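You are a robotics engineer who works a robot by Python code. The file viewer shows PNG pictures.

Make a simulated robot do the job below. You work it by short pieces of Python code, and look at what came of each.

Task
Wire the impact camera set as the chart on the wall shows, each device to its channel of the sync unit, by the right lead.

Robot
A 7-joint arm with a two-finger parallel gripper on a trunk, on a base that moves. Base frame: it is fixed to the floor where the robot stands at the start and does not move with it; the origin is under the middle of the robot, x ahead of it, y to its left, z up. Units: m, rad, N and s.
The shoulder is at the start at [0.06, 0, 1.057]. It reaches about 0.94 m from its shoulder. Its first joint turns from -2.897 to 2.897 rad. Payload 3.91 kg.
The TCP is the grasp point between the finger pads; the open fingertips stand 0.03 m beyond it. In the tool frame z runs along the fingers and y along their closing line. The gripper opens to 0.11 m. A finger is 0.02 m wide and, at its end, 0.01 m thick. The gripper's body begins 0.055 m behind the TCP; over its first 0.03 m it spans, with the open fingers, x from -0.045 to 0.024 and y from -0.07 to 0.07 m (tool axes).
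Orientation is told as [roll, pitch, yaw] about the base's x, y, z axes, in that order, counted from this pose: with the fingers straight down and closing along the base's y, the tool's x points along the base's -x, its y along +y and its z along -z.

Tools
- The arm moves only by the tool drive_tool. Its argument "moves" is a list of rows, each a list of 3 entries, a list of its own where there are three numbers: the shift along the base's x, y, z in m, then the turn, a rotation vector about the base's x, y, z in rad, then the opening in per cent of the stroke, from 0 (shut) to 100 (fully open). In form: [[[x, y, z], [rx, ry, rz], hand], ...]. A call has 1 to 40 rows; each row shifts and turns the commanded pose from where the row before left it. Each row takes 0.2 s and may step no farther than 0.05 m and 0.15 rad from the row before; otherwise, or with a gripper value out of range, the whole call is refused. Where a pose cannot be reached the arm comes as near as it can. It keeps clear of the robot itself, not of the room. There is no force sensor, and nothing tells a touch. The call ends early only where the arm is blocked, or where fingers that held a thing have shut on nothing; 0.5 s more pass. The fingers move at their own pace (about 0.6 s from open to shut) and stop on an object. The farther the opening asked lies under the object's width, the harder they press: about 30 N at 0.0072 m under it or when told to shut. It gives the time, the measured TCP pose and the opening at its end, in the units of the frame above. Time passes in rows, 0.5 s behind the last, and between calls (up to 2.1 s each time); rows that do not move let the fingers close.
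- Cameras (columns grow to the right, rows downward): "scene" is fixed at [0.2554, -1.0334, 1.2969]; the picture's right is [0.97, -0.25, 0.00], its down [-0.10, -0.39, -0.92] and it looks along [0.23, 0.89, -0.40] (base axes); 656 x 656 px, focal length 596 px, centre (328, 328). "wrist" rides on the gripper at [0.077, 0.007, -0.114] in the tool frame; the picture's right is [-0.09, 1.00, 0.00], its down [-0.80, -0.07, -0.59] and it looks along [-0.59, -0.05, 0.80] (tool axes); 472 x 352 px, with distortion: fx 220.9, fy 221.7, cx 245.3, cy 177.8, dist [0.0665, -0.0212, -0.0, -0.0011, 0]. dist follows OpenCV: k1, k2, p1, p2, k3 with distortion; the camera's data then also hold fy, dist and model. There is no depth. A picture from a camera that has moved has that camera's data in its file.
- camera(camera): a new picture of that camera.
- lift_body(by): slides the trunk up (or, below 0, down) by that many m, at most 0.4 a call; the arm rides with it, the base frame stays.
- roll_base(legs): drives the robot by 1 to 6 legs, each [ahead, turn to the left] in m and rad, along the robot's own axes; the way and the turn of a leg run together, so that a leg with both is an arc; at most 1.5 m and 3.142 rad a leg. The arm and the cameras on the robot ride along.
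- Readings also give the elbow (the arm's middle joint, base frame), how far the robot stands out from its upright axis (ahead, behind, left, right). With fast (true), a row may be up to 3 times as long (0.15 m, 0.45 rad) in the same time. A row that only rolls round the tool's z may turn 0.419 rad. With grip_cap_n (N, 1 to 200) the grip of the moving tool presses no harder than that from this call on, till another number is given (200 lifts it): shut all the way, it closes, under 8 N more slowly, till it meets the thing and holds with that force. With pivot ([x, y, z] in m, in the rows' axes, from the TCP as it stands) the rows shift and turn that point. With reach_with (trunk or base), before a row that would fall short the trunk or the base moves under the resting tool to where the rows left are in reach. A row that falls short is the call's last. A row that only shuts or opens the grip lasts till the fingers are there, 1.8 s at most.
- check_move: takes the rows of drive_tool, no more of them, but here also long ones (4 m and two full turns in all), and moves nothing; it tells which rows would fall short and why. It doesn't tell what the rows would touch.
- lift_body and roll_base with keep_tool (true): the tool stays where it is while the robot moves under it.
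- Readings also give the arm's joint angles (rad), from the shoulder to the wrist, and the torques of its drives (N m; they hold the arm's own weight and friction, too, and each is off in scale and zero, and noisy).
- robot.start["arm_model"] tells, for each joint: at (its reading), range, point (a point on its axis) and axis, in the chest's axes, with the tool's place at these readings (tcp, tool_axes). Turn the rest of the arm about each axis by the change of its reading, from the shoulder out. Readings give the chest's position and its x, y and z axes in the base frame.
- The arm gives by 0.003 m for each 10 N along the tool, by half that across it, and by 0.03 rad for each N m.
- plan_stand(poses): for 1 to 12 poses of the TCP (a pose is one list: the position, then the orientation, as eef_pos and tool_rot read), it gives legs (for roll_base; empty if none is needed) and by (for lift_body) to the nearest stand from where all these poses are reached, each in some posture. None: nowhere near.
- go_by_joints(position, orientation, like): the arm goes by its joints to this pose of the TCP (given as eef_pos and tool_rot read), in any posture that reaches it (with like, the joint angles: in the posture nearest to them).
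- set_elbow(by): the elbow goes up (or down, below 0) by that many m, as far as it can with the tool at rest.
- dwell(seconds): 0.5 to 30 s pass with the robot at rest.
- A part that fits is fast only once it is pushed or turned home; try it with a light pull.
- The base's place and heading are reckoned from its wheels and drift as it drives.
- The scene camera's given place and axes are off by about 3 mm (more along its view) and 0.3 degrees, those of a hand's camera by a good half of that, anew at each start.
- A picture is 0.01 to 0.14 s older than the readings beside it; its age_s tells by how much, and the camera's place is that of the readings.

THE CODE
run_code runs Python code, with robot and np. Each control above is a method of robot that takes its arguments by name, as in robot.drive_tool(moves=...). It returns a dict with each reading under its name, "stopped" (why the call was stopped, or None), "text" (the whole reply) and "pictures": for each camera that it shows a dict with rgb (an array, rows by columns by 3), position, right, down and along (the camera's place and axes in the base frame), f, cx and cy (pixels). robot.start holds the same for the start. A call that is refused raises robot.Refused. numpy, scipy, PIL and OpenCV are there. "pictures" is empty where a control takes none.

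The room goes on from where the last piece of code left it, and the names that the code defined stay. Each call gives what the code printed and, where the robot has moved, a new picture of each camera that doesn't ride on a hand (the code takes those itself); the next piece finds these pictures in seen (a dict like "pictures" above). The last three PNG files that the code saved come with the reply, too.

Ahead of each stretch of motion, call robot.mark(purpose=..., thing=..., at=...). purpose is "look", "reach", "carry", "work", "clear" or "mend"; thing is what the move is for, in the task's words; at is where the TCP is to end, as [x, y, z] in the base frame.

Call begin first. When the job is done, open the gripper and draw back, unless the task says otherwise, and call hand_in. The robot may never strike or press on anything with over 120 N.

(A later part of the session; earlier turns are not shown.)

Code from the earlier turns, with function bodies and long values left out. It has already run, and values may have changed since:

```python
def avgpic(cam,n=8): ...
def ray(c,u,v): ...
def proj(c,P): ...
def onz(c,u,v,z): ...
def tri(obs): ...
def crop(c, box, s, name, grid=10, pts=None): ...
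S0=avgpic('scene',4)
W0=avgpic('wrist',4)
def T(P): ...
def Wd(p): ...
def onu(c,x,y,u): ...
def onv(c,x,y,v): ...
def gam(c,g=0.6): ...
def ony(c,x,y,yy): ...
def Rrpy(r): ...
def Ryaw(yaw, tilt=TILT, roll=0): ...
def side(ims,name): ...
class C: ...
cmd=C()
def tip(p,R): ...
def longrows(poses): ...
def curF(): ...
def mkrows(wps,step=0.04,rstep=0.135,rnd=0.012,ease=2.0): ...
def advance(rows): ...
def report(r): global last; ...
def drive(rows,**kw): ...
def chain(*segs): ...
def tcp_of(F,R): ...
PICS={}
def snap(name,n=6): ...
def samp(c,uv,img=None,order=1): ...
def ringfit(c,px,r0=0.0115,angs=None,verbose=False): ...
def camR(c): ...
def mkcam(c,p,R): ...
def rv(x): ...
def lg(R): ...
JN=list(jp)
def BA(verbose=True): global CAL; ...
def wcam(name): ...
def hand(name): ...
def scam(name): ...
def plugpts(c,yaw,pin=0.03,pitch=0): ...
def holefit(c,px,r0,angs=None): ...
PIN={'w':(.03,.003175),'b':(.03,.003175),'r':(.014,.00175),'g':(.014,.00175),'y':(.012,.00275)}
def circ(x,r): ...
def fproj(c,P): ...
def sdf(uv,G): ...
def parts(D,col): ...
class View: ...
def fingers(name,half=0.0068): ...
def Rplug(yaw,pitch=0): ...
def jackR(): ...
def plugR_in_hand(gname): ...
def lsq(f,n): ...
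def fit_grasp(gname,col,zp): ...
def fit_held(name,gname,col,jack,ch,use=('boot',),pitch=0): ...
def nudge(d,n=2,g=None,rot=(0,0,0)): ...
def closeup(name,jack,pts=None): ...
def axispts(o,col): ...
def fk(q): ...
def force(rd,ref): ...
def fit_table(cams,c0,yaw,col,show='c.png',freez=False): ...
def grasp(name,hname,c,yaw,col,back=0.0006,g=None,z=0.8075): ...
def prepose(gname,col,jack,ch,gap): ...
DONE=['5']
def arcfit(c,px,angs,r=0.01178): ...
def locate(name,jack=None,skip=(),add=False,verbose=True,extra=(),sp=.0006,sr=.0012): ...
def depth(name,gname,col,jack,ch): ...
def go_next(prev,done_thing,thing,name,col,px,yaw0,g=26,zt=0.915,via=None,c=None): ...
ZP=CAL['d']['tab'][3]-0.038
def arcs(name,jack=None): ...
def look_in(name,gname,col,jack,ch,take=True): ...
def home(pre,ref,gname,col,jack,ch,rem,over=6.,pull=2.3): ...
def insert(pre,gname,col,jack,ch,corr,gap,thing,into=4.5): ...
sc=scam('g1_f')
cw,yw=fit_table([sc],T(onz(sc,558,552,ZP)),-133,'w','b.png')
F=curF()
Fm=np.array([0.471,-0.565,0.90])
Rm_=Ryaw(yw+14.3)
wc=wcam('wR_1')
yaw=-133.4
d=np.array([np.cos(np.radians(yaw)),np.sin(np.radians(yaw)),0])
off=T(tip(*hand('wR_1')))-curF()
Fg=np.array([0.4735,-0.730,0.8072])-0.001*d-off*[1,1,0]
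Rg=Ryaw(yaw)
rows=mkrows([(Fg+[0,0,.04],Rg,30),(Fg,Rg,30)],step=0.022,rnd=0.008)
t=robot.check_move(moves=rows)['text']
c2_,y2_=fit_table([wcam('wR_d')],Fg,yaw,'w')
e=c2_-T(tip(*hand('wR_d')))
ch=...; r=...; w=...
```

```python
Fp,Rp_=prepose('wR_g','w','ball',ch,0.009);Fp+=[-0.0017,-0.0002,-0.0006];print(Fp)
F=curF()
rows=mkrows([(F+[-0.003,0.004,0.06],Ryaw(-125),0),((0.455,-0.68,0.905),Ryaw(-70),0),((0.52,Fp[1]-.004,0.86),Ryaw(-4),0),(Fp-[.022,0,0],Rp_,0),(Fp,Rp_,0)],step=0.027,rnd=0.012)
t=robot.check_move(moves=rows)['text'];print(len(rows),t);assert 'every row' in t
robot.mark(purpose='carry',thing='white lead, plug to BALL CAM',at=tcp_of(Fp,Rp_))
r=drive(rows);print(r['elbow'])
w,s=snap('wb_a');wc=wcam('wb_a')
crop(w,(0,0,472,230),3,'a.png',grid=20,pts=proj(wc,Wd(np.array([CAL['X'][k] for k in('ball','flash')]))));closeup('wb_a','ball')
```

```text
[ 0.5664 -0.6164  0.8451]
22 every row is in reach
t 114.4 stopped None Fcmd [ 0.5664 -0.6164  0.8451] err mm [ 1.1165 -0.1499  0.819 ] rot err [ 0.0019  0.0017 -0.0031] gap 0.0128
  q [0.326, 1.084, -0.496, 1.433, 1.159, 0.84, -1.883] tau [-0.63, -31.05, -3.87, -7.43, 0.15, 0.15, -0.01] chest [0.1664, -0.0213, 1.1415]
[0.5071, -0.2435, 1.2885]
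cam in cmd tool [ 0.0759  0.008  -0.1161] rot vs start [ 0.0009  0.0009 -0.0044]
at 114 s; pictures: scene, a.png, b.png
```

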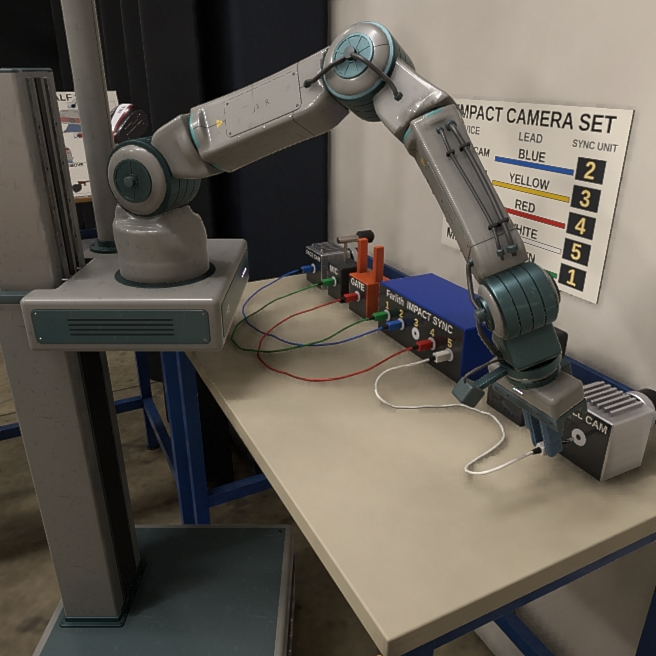

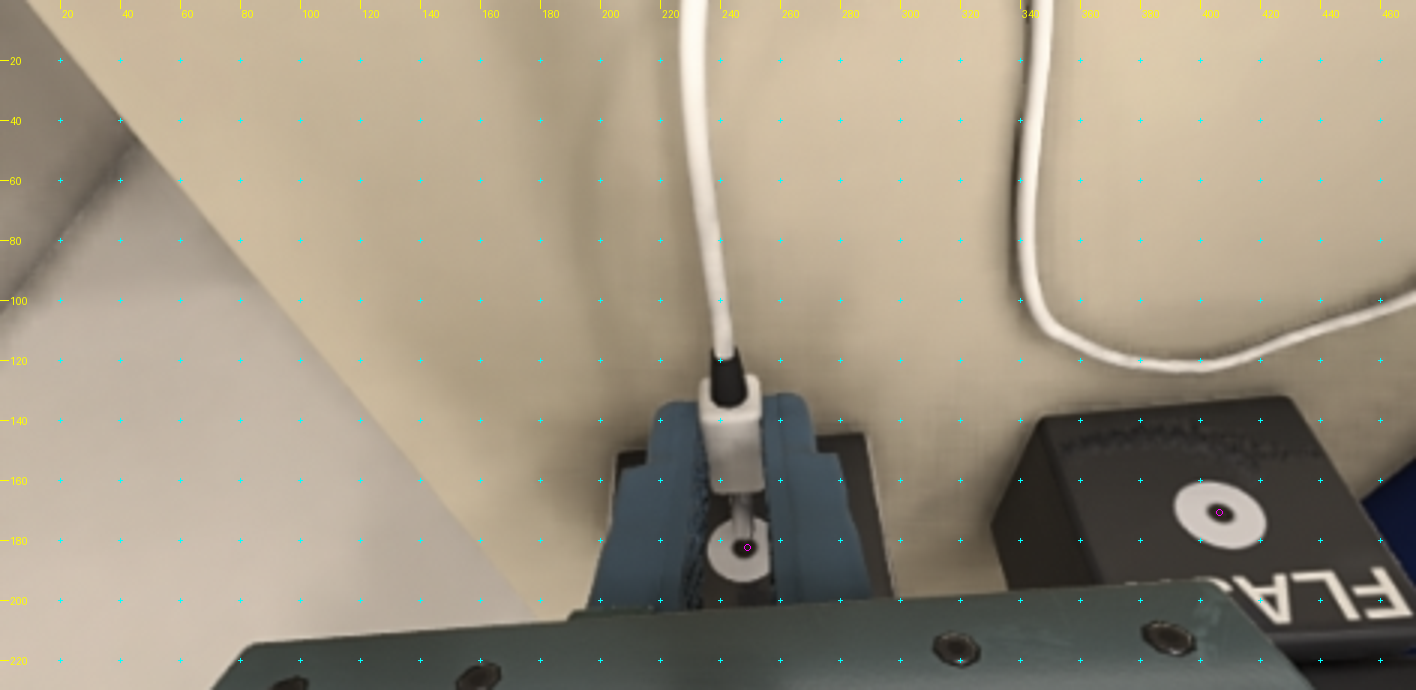

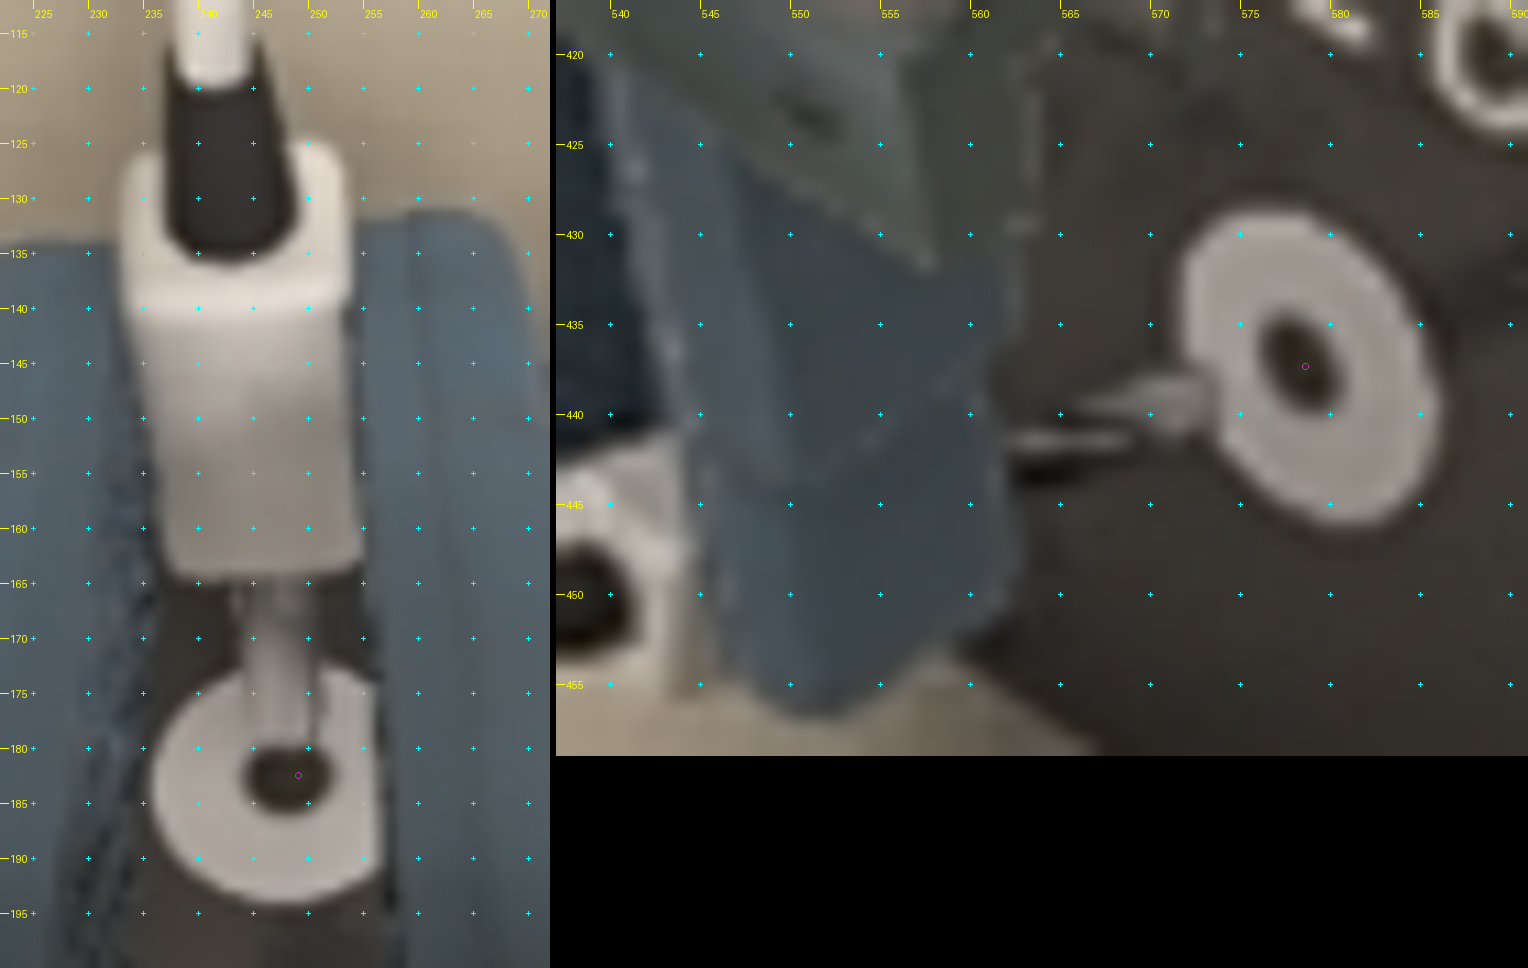

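```python
locate.__defaults__=(None,(),False,True,(),np.array([.0015,.0015,.0006]),np.array([.0012,.0012,.003]))
def look_in(name,gname,col,jack,ch,take=True):
    if take:snap(name)
    w=PICS[name]['w']
    if PIN[col][0]>.02: locate(name,jack,skip=DONE,extra=arcs(name))
    else: locate(name,skip=DONE+[jack],extra=arcs(name,jack))
    o=fit_held(name,gname,col,jack,ch);closeup(name,jack,axispts(o,col))
    crop(w,(0,0,472,230),3,'a.png',grid=20,pts=proj(wcam(name),Wd(np.array([CAL['X'][k] for k in JN if abs(CAL['X'][k][1]-curF()[1])<.25]))))
    return o
o=look_in('wb_a','wR_g','w','ball',ch,take=False)
```

```text
located by ['flash', 'ball'] F [ 0.568  -0.6151  0.8454] res [ 0.4  0.6 -1.3 -0.4  0.1  0.  -0.3 -0.3  0.5  0.1]
axis [ 1.     -0.0028 -0.0021]
by kinematics tip-jack mm [-9.0985  1.122  -0.0896] from fingertip [ 1.4145  0.0196 -0.606 ]
by two cameras tip-jack mm [-9.856   1.3353  0.5773] from fingertip [0.655  0.2314 0.0592]
at 114 s; pictures: c.png, b.png, a.png
```

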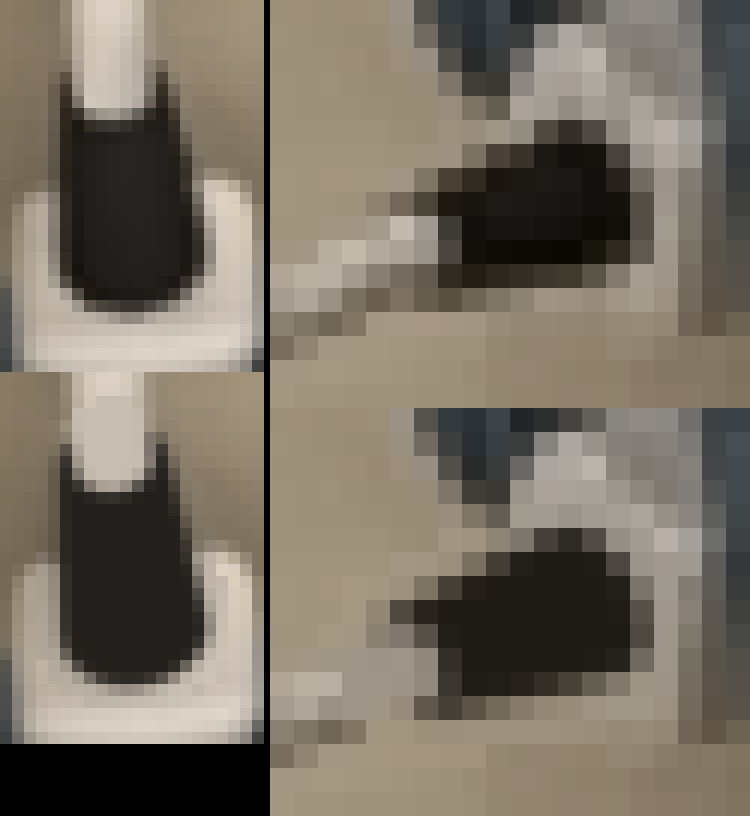

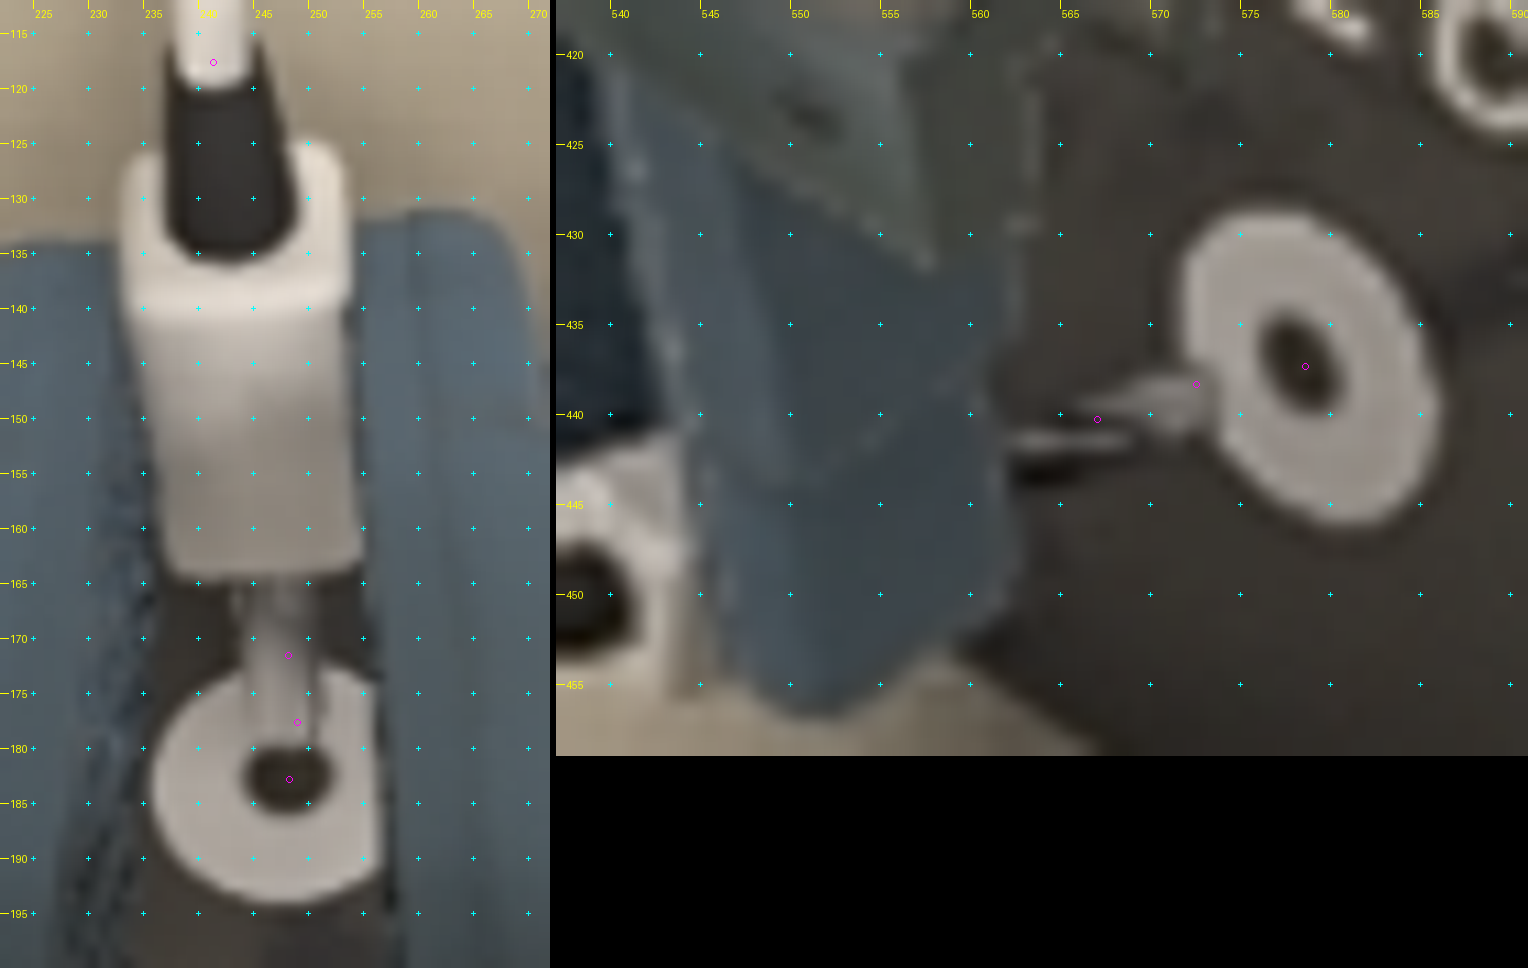

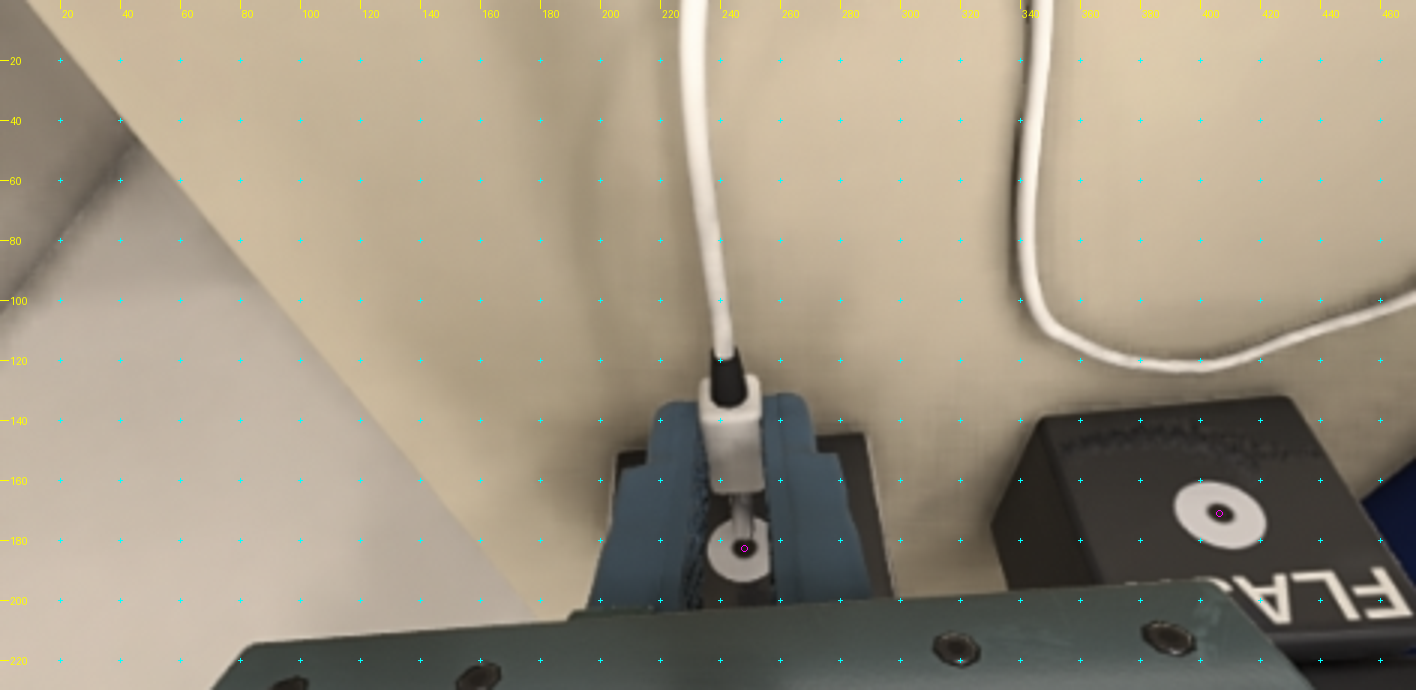

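```python
insert('wb','wR_g','w','ball',ch,(-1.1,-0.15),9.6,'white lead, push plug into BALL CAM')
```

```text
t 115.7 stopped None Fcmd [ 0.5805 -0.6175  0.845 ] err mm [ 0.4304  0.4007 -0.1198] rot err [0.0019 0.0007 0.0019] gap 0.0128
  q [0.314, 1.101, -0.496, 1.393, 1.147, 0.846, -1.843] tau [1.29, -30.71, -4.15, -8.26, 0.27, -0.12, 0.04] chest [0.1664, -0.0211, 1.1415]
cam in cmd tool [ 0.0764  0.007  -0.1144] rot vs start [ 0.0013  0.0011 -0.0009]
located by ['flash'] F [ 0.5826 -0.6164  0.8453] res [ 1.   0.6  0.9  0.3 -0.1 -0.3  0.   0.2]
axis [ 1.      0.0005 -0.0014]
by kinematics tip-jack mm [ 5.5262  0.0236 -0.237 ] from fingertip [ 1.4145  0.0196 -0.606 ]
by two cameras tip-jack mm [4.4553 0.2009 0.6815] from fingertip [0.3425 0.1992 0.3107]
force [ 0.143  -1.8752 -0.5246]
t 117.4 stopped None Fcmd [ 0.611  -0.6176  0.845 ] err mm [-5.5968  0.2226  0.2695] rot err [0.     0.0107 0.0032] gap 0.0128
  q [0.284, 1.127, -0.501, 1.33, 1.121, 0.85, -1.765] tau [-7.53, -34.25, 0.5, -13.57, 1.55, 0.05, 0.07] chest [0.164, -0.0212, 1.141]
cam in cmd tool [ 0.0809  0.008  -0.1177] rot vs start [-0.0014  0.0099 -0.0003]
located by ['flash'] F [ 0.6069 -0.6165  0.8454] res [ 1.   0.4  0.6  0.2 -0.  -0.3  0.   0.1]
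  force [12.6426  0.9981  0.044 ]
  body front - jack mm [-0.2211 -0.0255 -0.181 ]
  lag 5.717014190815384
t 118.4 stopped None Fcmd [ 0.6033 -0.6175  0.845 ] err mm [ 2.0704  0.1291 -0.0859] rot err [-0.0028 -0.0023  0.0041] gap 0.0128
  q [0.297, 1.121, -0.489, 1.342, 1.133, 0.841, -1.787] tau [1.67, -30.36, -3.95, -7.15, 0.04, 0.09, -0.14] chest [0.1662, -0.0218, 1.1411]
cam in cmd tool [ 0.0758  0.0066 -0.1138] rot vs start [-0.0028 -0.0029  0.0021]
located by ['flash'] F [ 0.6065 -0.6169  0.8452] res [ 0.8  0.5  0.6  0.2 -0.  -0.2  0.   0.1]
  force [-1.4869 -0.8927 -0.4122]
  body front - jack mm [-0.5382 -0.4249 -0.1772]
at 118 s; pictures: scene, c.png, b.png, a.png
```

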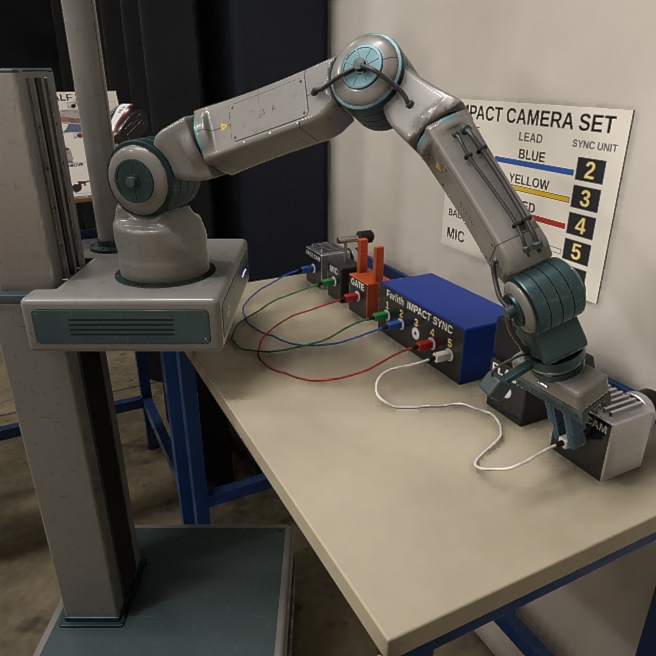

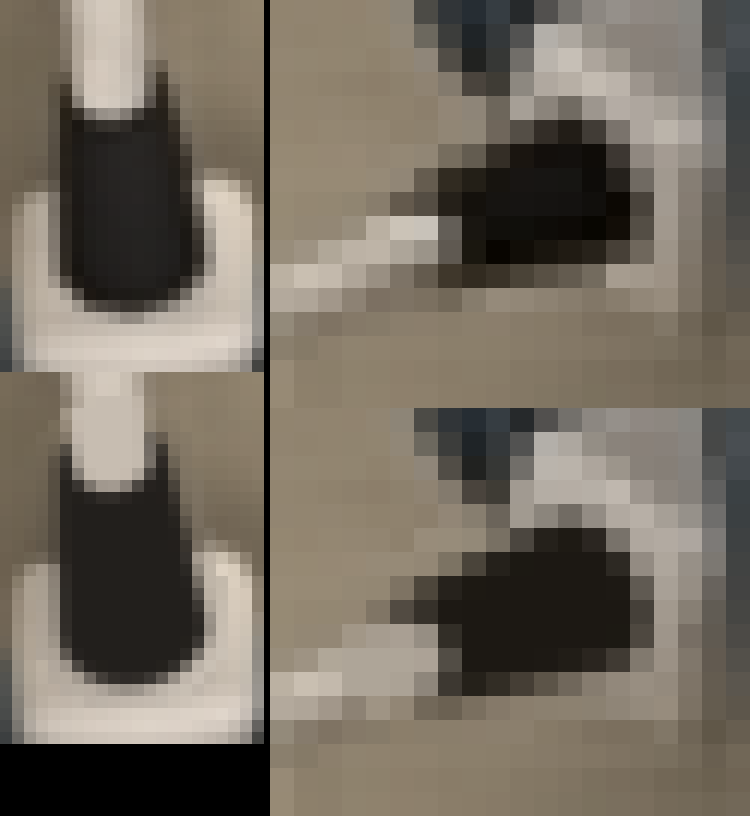

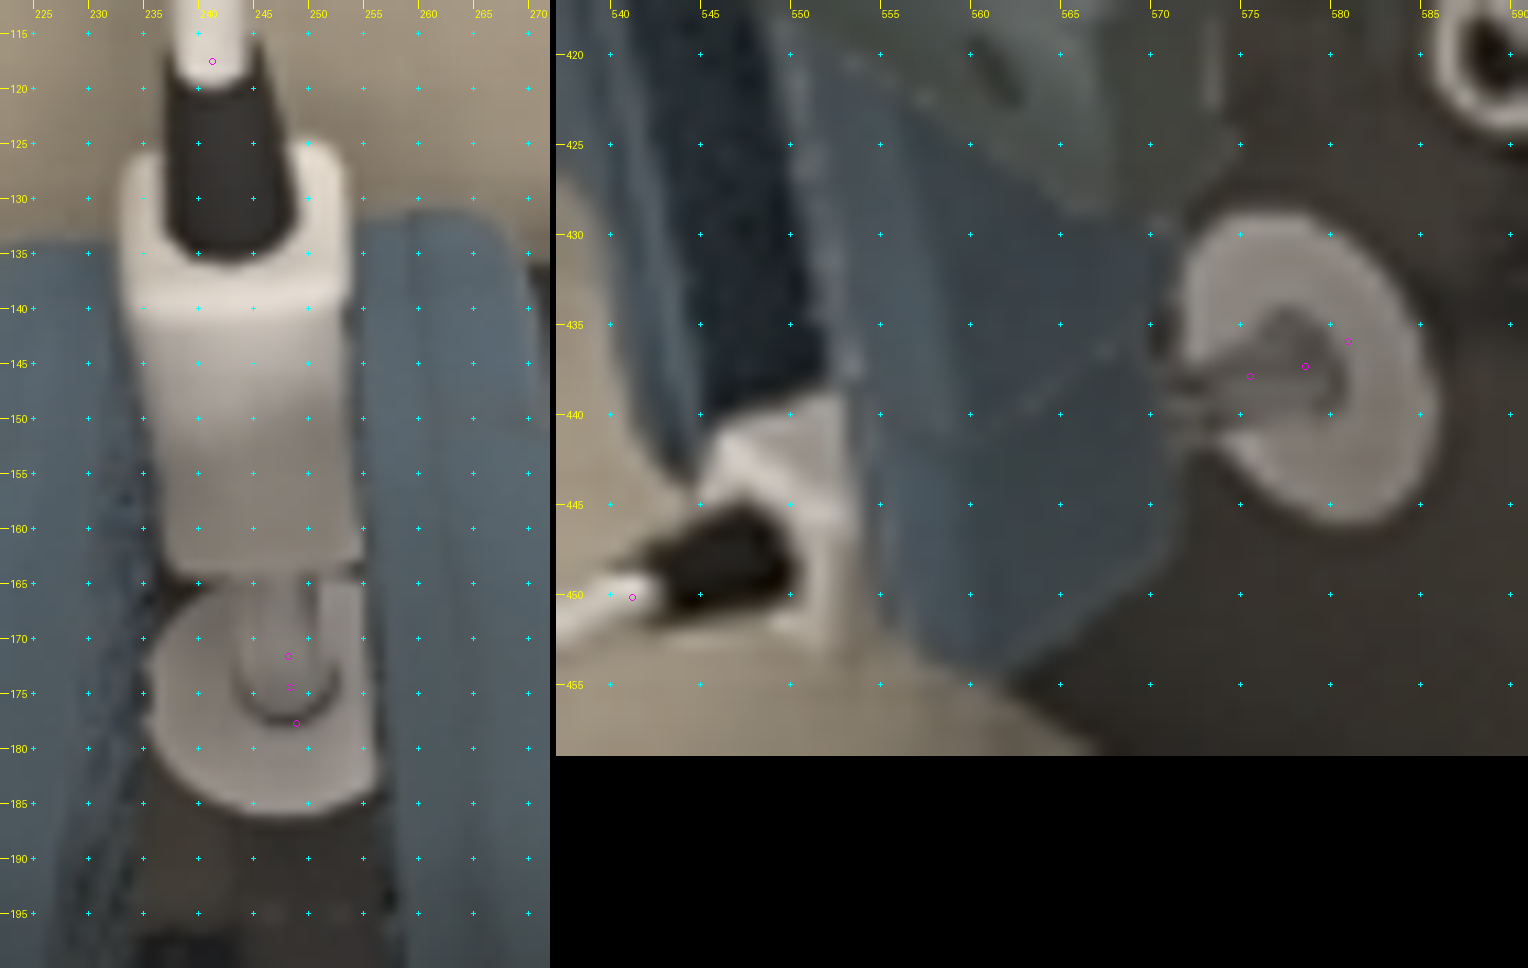

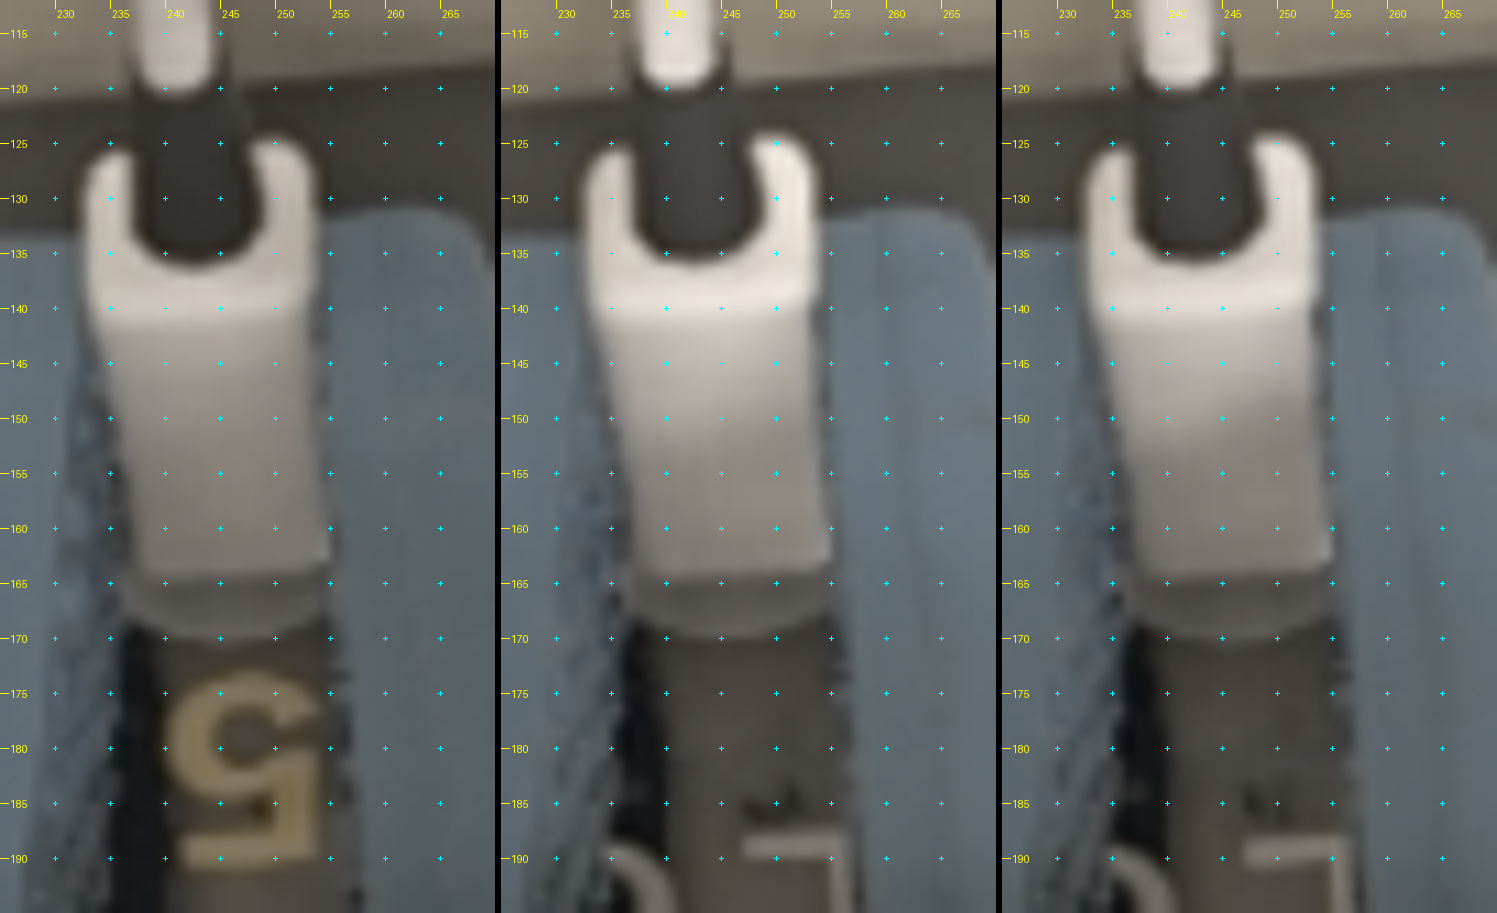

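```python
DONE.append('ball')
F=curF();Fl=np.array([0.71,-0.50,1.03]);Rl=Ryaw(30)
robot.mark(purpose='clear',thing='white lead in BALL CAM',at=tcp_of(F+[-0.02,0,0.045],cmd.R))
drive([[[0,0,0],[0,0,0],26]])
rows=mkrows([(F+[-0.018,0,0.045],cmd.R,26),((0.60,-0.61,0.985),Ryaw(5),26),(Fl,Rl,26)],rnd=0.018)
t=robot.check_move(moves=rows)['text'];print(len(rows),t);assert 'every row' in t
robot.mark(purpose='look',thing='yellow lead behind the devices',at=tcp_of(Fl,Rl))
r=drive(rows)
w,s=snap('y_0');wc=wcam('y_0')
crop(w,(0,0,472,260),3,'a.png',grid=20)
```

```text
t 119.3 stopped None Fcmd [ 0.6033 -0.6175  0.845 ] err mm [ 0.2151 -0.2974  1.0367] rot err [-0.0028 -0.0043 -0.0079] gap 0.029
  q [0.295, 1.117, -0.487, 1.347, 1.134, 0.838, -1.784] tau [0.54, -31.79, -4.22, -7.48, 0.17, 0.12, -0.14] chest [0.166, -0.0217, 1.1411]
10 every row is in reach
t 121.7 stopped None Fcmd [ 0.71 -0.5   1.03] err mm [-1.3513  1.5448 -0.9484] rot err [-0.0055  0.0003 -0.0024] gap 0.029
  q [0.056, 0.85, -0.534, 1.278, 0.853, 1.176, -1.787] tau [0.66, -29.66, -3.04, -8.71, 0.29, -0.05, -0.08] chest [0.166, -0.0215, 1.1407]
cam in cmd tool [ 0.0766  0.0101 -0.1154] rot vs start [-0.003  -0.0037 -0.0035]
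at 122 s; pictures: scene, a.png
```

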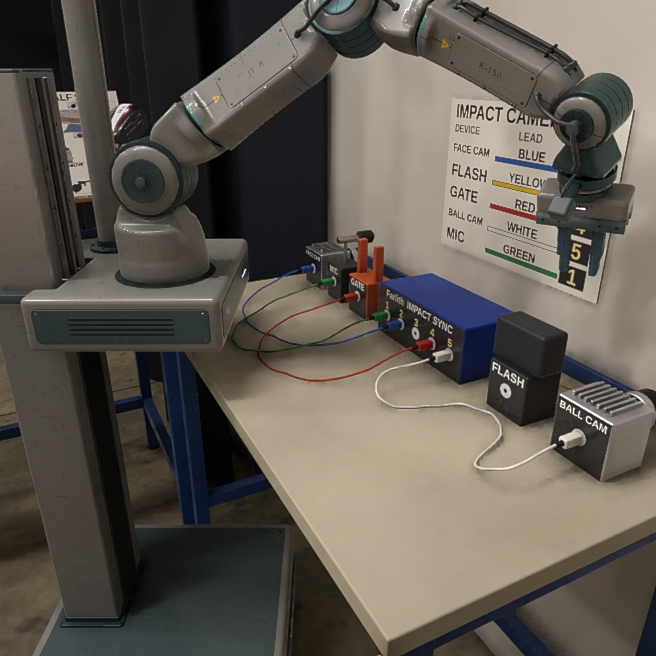

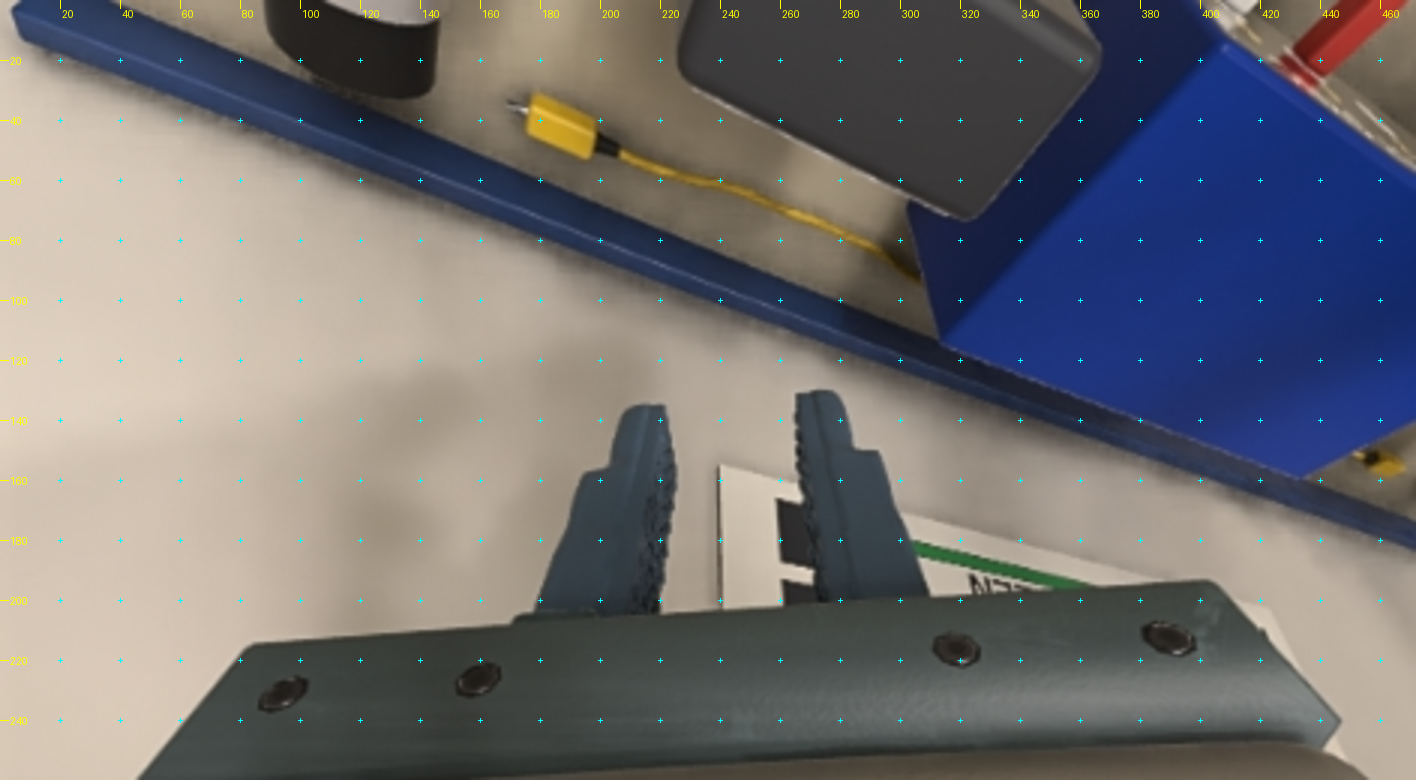

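```python
locate('y_0',skip=JN);wc=wcam('y_0');sc=scam('y_0')
cR,yR=fit_table([wc],T(onz(wc,187,42,ZP)),-90,'y',None)
cL,yL=fit_table([wc],T(onz(wc,462,154,ZP)),90,'y',None)
print('pin tip',T(onz(wc,169,34.5,ZP)))
P,e=tri([(CAL['cams']['S'],596.5,303.8),(wc,240.3,154.8)]);print('chart corner',T(P),e)
P,e=tri([(sc,431.5,273),(wc,434,159.5)]);print('sync back left',T(P),e)
print('sync back right',T(onz(wc,313.5,114.5,P[2])),T(onz(wc,302,68,.8)))
print('flash head',[T(onz(wc,*p,.948)) for p in[(228,27),(324,73),(366,20)]])
print('lens',[T(onz(wc,*p,z)) for p,z in[((145,27),.845),((120,30),.868)]])
print('rail',[T(onz(wc,*p,z)) for p,z in[((160,47),.8),((280,100),.8),((160,63),.828),((160,72),.828),((280,120),.828)]])
print('cable',[T(onz(wc,*p,.802))[:2] for p in[(222,57.5),(245,63),(270,72.5),(292,83),(306,93)]])
print('mic head',T(onv(sc,374,236,.093)),T(onv(sc,368,230,.093)),T(onv(sc,369,243,.093)),'gate back',T(onz(sc,389,279,.885)))
# hand housing in tool axes, from the picture in which it faced the scene camera
ph,Rh=hand('wR_g');s_=scam('wR_g')
def ontool(c,x,y,xx):
    o,d=ray(c,x,y);o=Rh.T@(o-ph);d=Rh.T@d;return o+d*(xx-o[0])/d[0]
crop(gam(s_),(500,290,656,590),4,'b.png',grid=10)
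side([crop(w,(160,20,220,70),12,None,grid=5),crop(w,(435,130,472,180),12,None,grid=5)],'a.png')
ct=mkcam(W0,CAL['M'][2],CAL['M'][3])
def ontool_w(x,y,xx):
    o,d=ray(ct,x,y);return o+d*(xx-o[0])/d[0]
print([ontool_w(*p,.024) for p in[(83,214.5),(404,193),(447,240),(42,262)]])
crop(gam(w),(0,180,472,352),3,'c.png',grid=20)
```

```text
located by [] F [ 0.7087 -0.498   1.0298] res [0. 0. 0. 0. 0. 0.]
plug y [ 0.7801 -0.5441  0.8068] -90.41
Traceback (most recent call last):
  File "code19", line 7, in lsq
    so=least_squares(lambda x:f(x-10),np.full(n,10.),diff_step=3e-3,loss='soft_l1',f_scale=8,max_nfev=25);return so.x-10
  File "code19", line 7, in <lambda>
    so=least_squares(lambda x:f(x-10),np.full(n,10.),diff_step=3e-3,loss='soft_l1',f_scale=8,max_nfev=25);return so.x-10
                              ~^^^^^^
  File "code25", line 8, in <lambda>
    x=lsq(lambda x:np.concatenate([v.res(Wd(c0+[x[0]*1e-3,x[1]*1e-3,x[3]*1e-3 if freez else 0]),Rplug(yaw+x[2]),DIM) for v in vs]),4 if freez else 3)
                                   ~~~~~^^^^^^^^^^^^^^^^^^^^^^^^^^^^^^^^^^^^^^^^^^^^^^^^^^^^^^^^^^^^^^^^^^^^^^^^^^^^
  File "code18", line 44, in res
    A=np.stack(A,1);y=s.I[s.m]-90;co=np.linalg.solve(A.T@A+np.diag(lam)**2,A.T@y)
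                      ~~~^^^^^
IndexError: boolean index did not match indexed array along axis 1; size of axis is 23 but size of corresponding boolean axis is 26
at 122 s; pictures: none, as the robot has not moved
```

```python
print('L',T(onz(wc,462.5,154,ZP)),T(onz(wc,455,152,ZP)))
print('pin tip',T(onz(wc,169,34.5,ZP)))
P,e=tri([(CAL['cams']['S'],596.5,303.8),(wc,240.3,154.8)]);print('chart corner',T(P),e)
P,e=tri([(sc,431.5,273),(wc,434,159.5)]);print('sync back left',T(P),e)
print('sync back right',T(onz(wc,313.5,114.5,P[2])),T(onz(wc,302,68,.8)))
print('flash head',[T(onz(wc,*p,.948)) for p in[(228,27),(324,73),(366,20)]])
print('lens',[T(onz(wc,*p,z)) for p,z in[((145,27),.845),((120,30),.868)]])
print('rail',[T(onz(wc,*p,z)) for p,z in[((160,47),.8),((280,100),.8),((160,63),.828),((160,72),.828),((280,120),.828)]])
print('cable',[T(onz(wc,*p,.802))[:2] for p in[(222,57.5),(245,63),(270,72.5),(292,83),(306,93)]])
print('mic head',T(onv(sc,374,236,.093)),T(onv(sc,368,230,.093)),T(onv(sc,369,243,.093)),'gate back',T(onz(sc,389,279,.885)))
ph,Rh=hand('wR_g');s_=scam('wR_g')
def ontool(c,x,y,xx):
    o,d=ray(c,x,y);o=Rh.T@(o-ph);d=Rh.T@d;return o+d*(xx-o[0])/d[0]
crop(gam(s_),(500,290,656,590),4,'b.png',grid=10)
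side([crop(w,(160,20,220,70),12,None,grid=5),crop(w,(435,130,472,180),12,None,grid=5)],'a.png')
ct=mkcam(W0,CAL['M'][2],CAL['M'][3])
def ontool_w(x,y,xx):
    o,d=ray(ct,x,y);return o+d*(xx-o[0])/d[0]
print([ontool_w(*p,.024) for p in[(83,214.5),(404,193),(447,240),(42,262)]])
crop(gam(w),(0,180,472,352),3,'c.png',grid=20)
```

```text
L [0.7707 0.1252 0.8068] [0.7733 0.0989 0.8068]
pin tip [ 0.7814 -0.5689  0.8068]
chart corner [ 0.8276 -0.4474  0.9399] [0.0014, 0.0014]
sync back left [ 0.746  -0.1107  0.9069] [0.0003, 0.0003]
sync back right [ 0.7464 -0.3739  0.9069] [ 0.7477 -0.371   0.8   ]
flash head [array([ 0.6784, -0.5232,  0.948 ]), array([ 0.6773, -0.4303,  0.948 ]), array([ 0.6326, -0.4312,  0.948 ])]
lens [array([ 0.7636, -0.5928,  0.845 ]), array([ 0.7648, -0.613 ,  0.868 ])]
rail [array([ 0.8075, -0.5782,  0.8   ]), array([ 0.8134, -0.3697,  0.8   ]), array([ 0.8122, -0.5736,  0.828 ]), array([ 0.826 , -0.5719,  0.828 ]), array([ 0.8331, -0.3605,  0.828 ])]
cable [array([ 0.7829, -0.4933]), array([ 0.7762, -0.4582]), array([ 0.7737, -0.4149]), array([ 0.7749, -0.3711]), array([ 0.7812, -0.3365])]
mic head [0.729  0.093  0.9391] [0.7125 0.093  0.9552] [0.716  0.093  0.9241] gate back [ 0.6822 -0.0496  0.885 ]
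[array([ 0.024 , -0.0536, -0.057 ]), array([ 0.024 ,  0.0537, -0.057 ]), array([ 0.024 ,  0.0538, -0.0753]), array([ 0.024 , -0.0541, -0.0749])]
at 122 s; pictures: b.png, a.png, c.png
```

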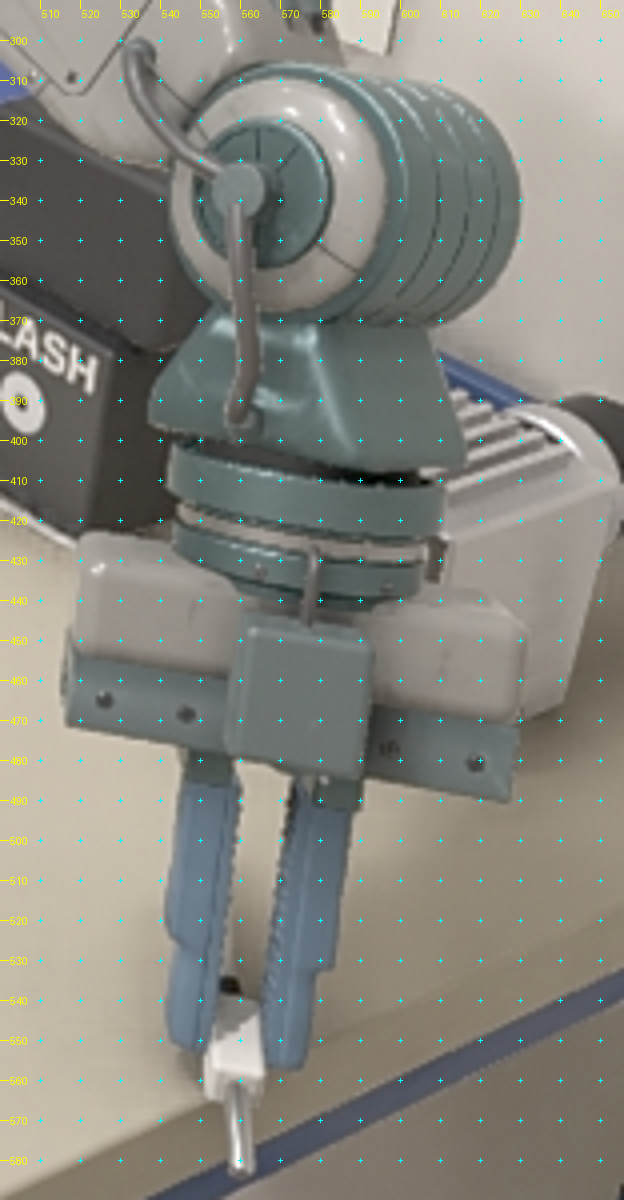

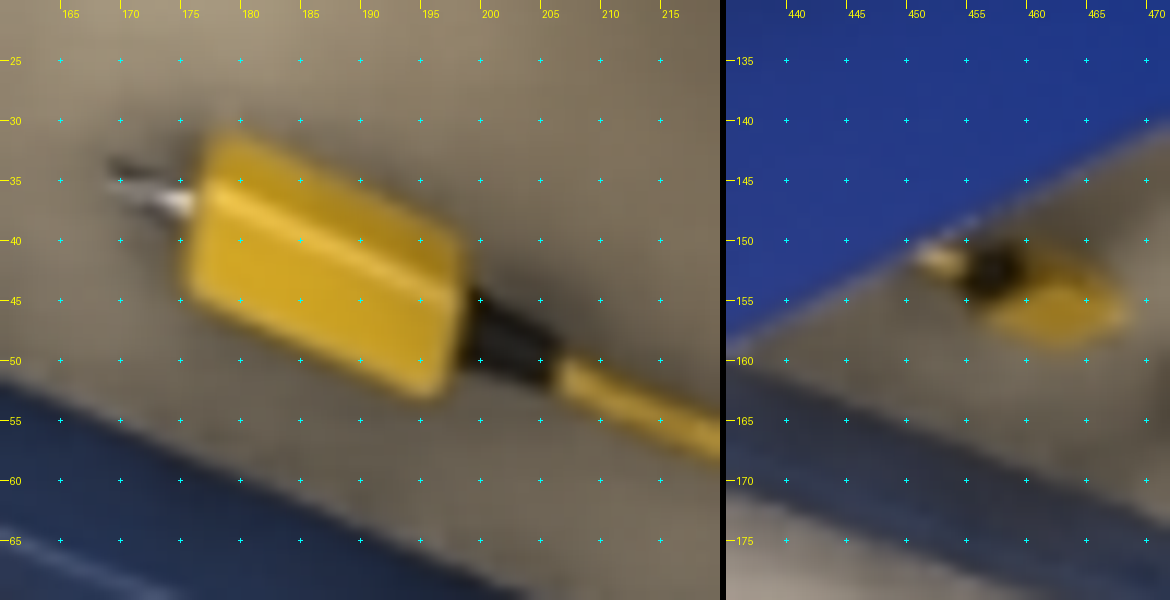

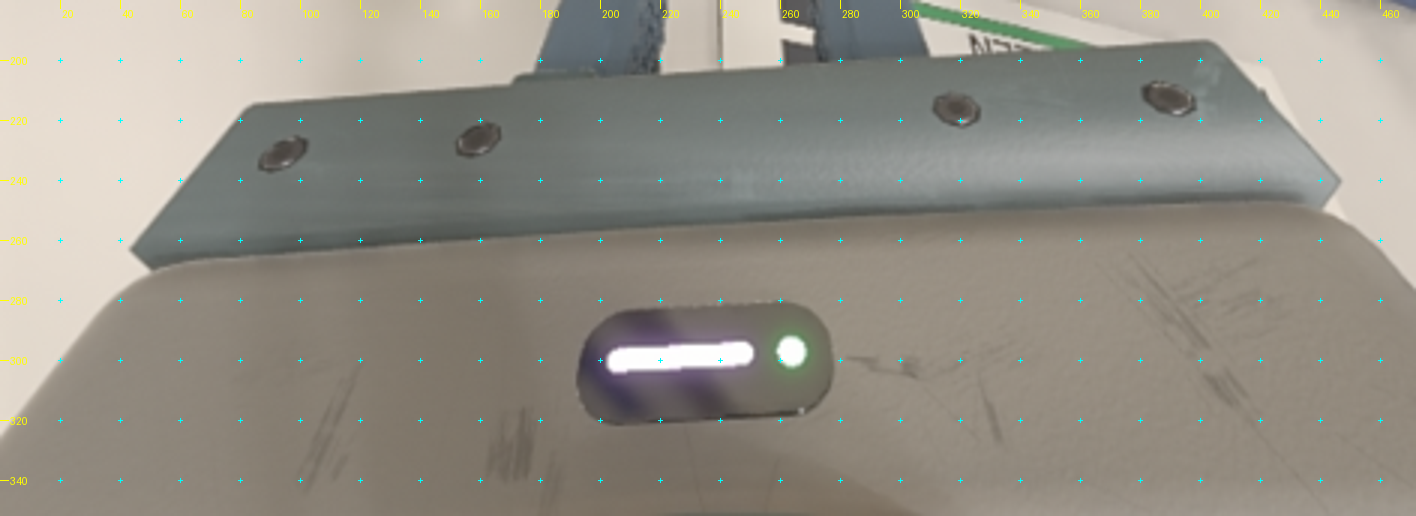

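```python
sc0=dict(CAL['cams']['S']);sc0['rgb']=S0['rgb']
def line(u,z,v0=-.72,v1=.25,n=40): return Wd(np.c_[np.full(n,u),np.linspace(v0,v1,n),np.full(n,z)])
pts=np.r_[line(.818,.8),line(.818,.83),line(.83,.83)]
side([crop(gam(sc0),(555,280,645,400),8,None,grid=5,pts=proj(sc0,pts)),crop(gam(wc),(200,50,290,170),8,None,grid=5,pts=proj(wc,pts))],'a.png')
print('skirting',T(onz(sc0,474,631,0)),T(onz(sc0,496,656,0)))
print('chart on u=.83',[T(onu(sc0,*p,.83)) for p in[(596.5,303.8),(441.3,243),(452,98),(633.5,110)]])
print('housing',[ontool(s_,*p,-.024) for p in[(516,471),(627,490),(519,430),(631,447)]],[ontool(s_,*p,0) for p in[(542,405),(611,413),(537,392),(617,403),(542,340),(630,342)]])
```

```text
skirting [ 0.831  -0.2759  0.    ] [ 0.8328 -0.3547  0.    ]
chart on u=.83 [array([ 0.83  , -0.4471,  0.9398]), array([ 0.83  , -0.028 ,  0.9394]), array([ 0.83  , -0.027 ,  1.2396]), array([ 0.83  , -0.447 ,  1.2393])]
housing [array([-0.024 , -0.0542, -0.0578]), array([-0.024 ,  0.0553, -0.0575]), array([-0.024 , -0.0562, -0.1022]), array([-0.024 ,  0.054 , -0.1021])] [array([ 0.    , -0.034 , -0.1293]), array([ 0.    ,  0.0359, -0.131 ]), array([ 0.    , -0.0408, -0.1428]), array([ 0.    ,  0.0405, -0.1425]), array([ 0.    , -0.0421, -0.2005]), array([ 0.    ,  0.0456, -0.2087])]
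at 122 s; pictures: a.png
```

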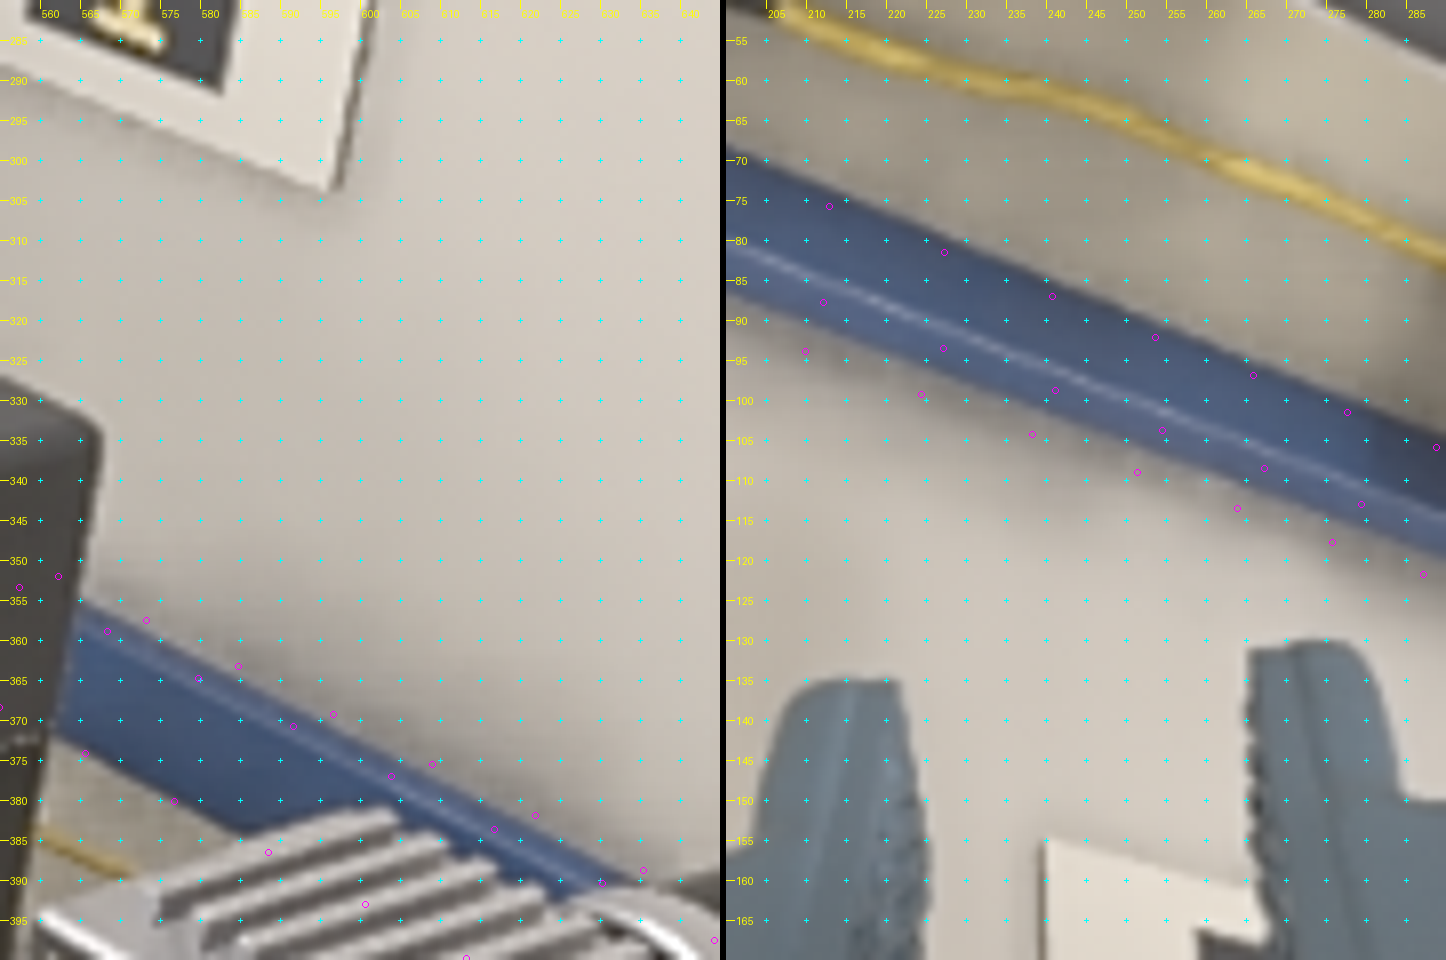

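```python
PIN['y']=(.0095,.00275)
Rh=Ryaw(-90.2)
rows=mkrows([((0.755,-0.543,0.985),Ryaw(-82),50),((0.763,-0.544,0.94),Rh,53),((0.763,-0.544,0.865),Rh,53)],step=0.03,rnd=0.01)
t=robot.check_move(moves=rows)['text'];print(len(rows),t);assert 'every row' in t
robot.mark(purpose='reach',thing='yellow lead, right plug',at=tcp_of((0.764,-0.544,0.807),Rh))
r=drive(rows);print(r['elbow'])
w,s=snap('yR_h');locate('yR_h',skip=JN);wc=wcam('yR_h')
cb,yb=fit_table([wc],cR,yR,'y')
crop(w,(0,0,472,260),3,'a.png',grid=20,pts=np.r_[proj(wc,plugpts(cb,yb,.0095)),proj(wc,np.r_[line(.815,.8,-.72,-.45,12),line(.824,.83,-.72,-.45,12)])])
```

```text
21 every row is in reach
t 126.5 stopped None Fcmd [ 0.763 -0.544  0.865] err mm [-0.8872 -0.855   1.0964] rot err [-0.0011 -0.0046 -0.0027] gap 0.058
  q [-0.323, 1.407, -1.079, 1.065, 0.953, 0.901, 0.581] tau [-0.19, -32.65, -8.41, -4.38, -0.11, -0.36, -0.09] chest [0.166, -0.0216, 1.1407]
[0.6073, -0.0421, 1.1848]
cam in cmd tool [ 0.0773  0.0064 -0.117 ] rot vs start [-0.0005 -0.0013 -0.0026]
located by [] F [ 0.7625 -0.5439  0.8665] res [0. 0. 0. 0. 0. 0.]
plug y [ 0.7816 -0.5453  0.8068] -89.88
at 126 s; pictures: scene, c.png, a.png
```

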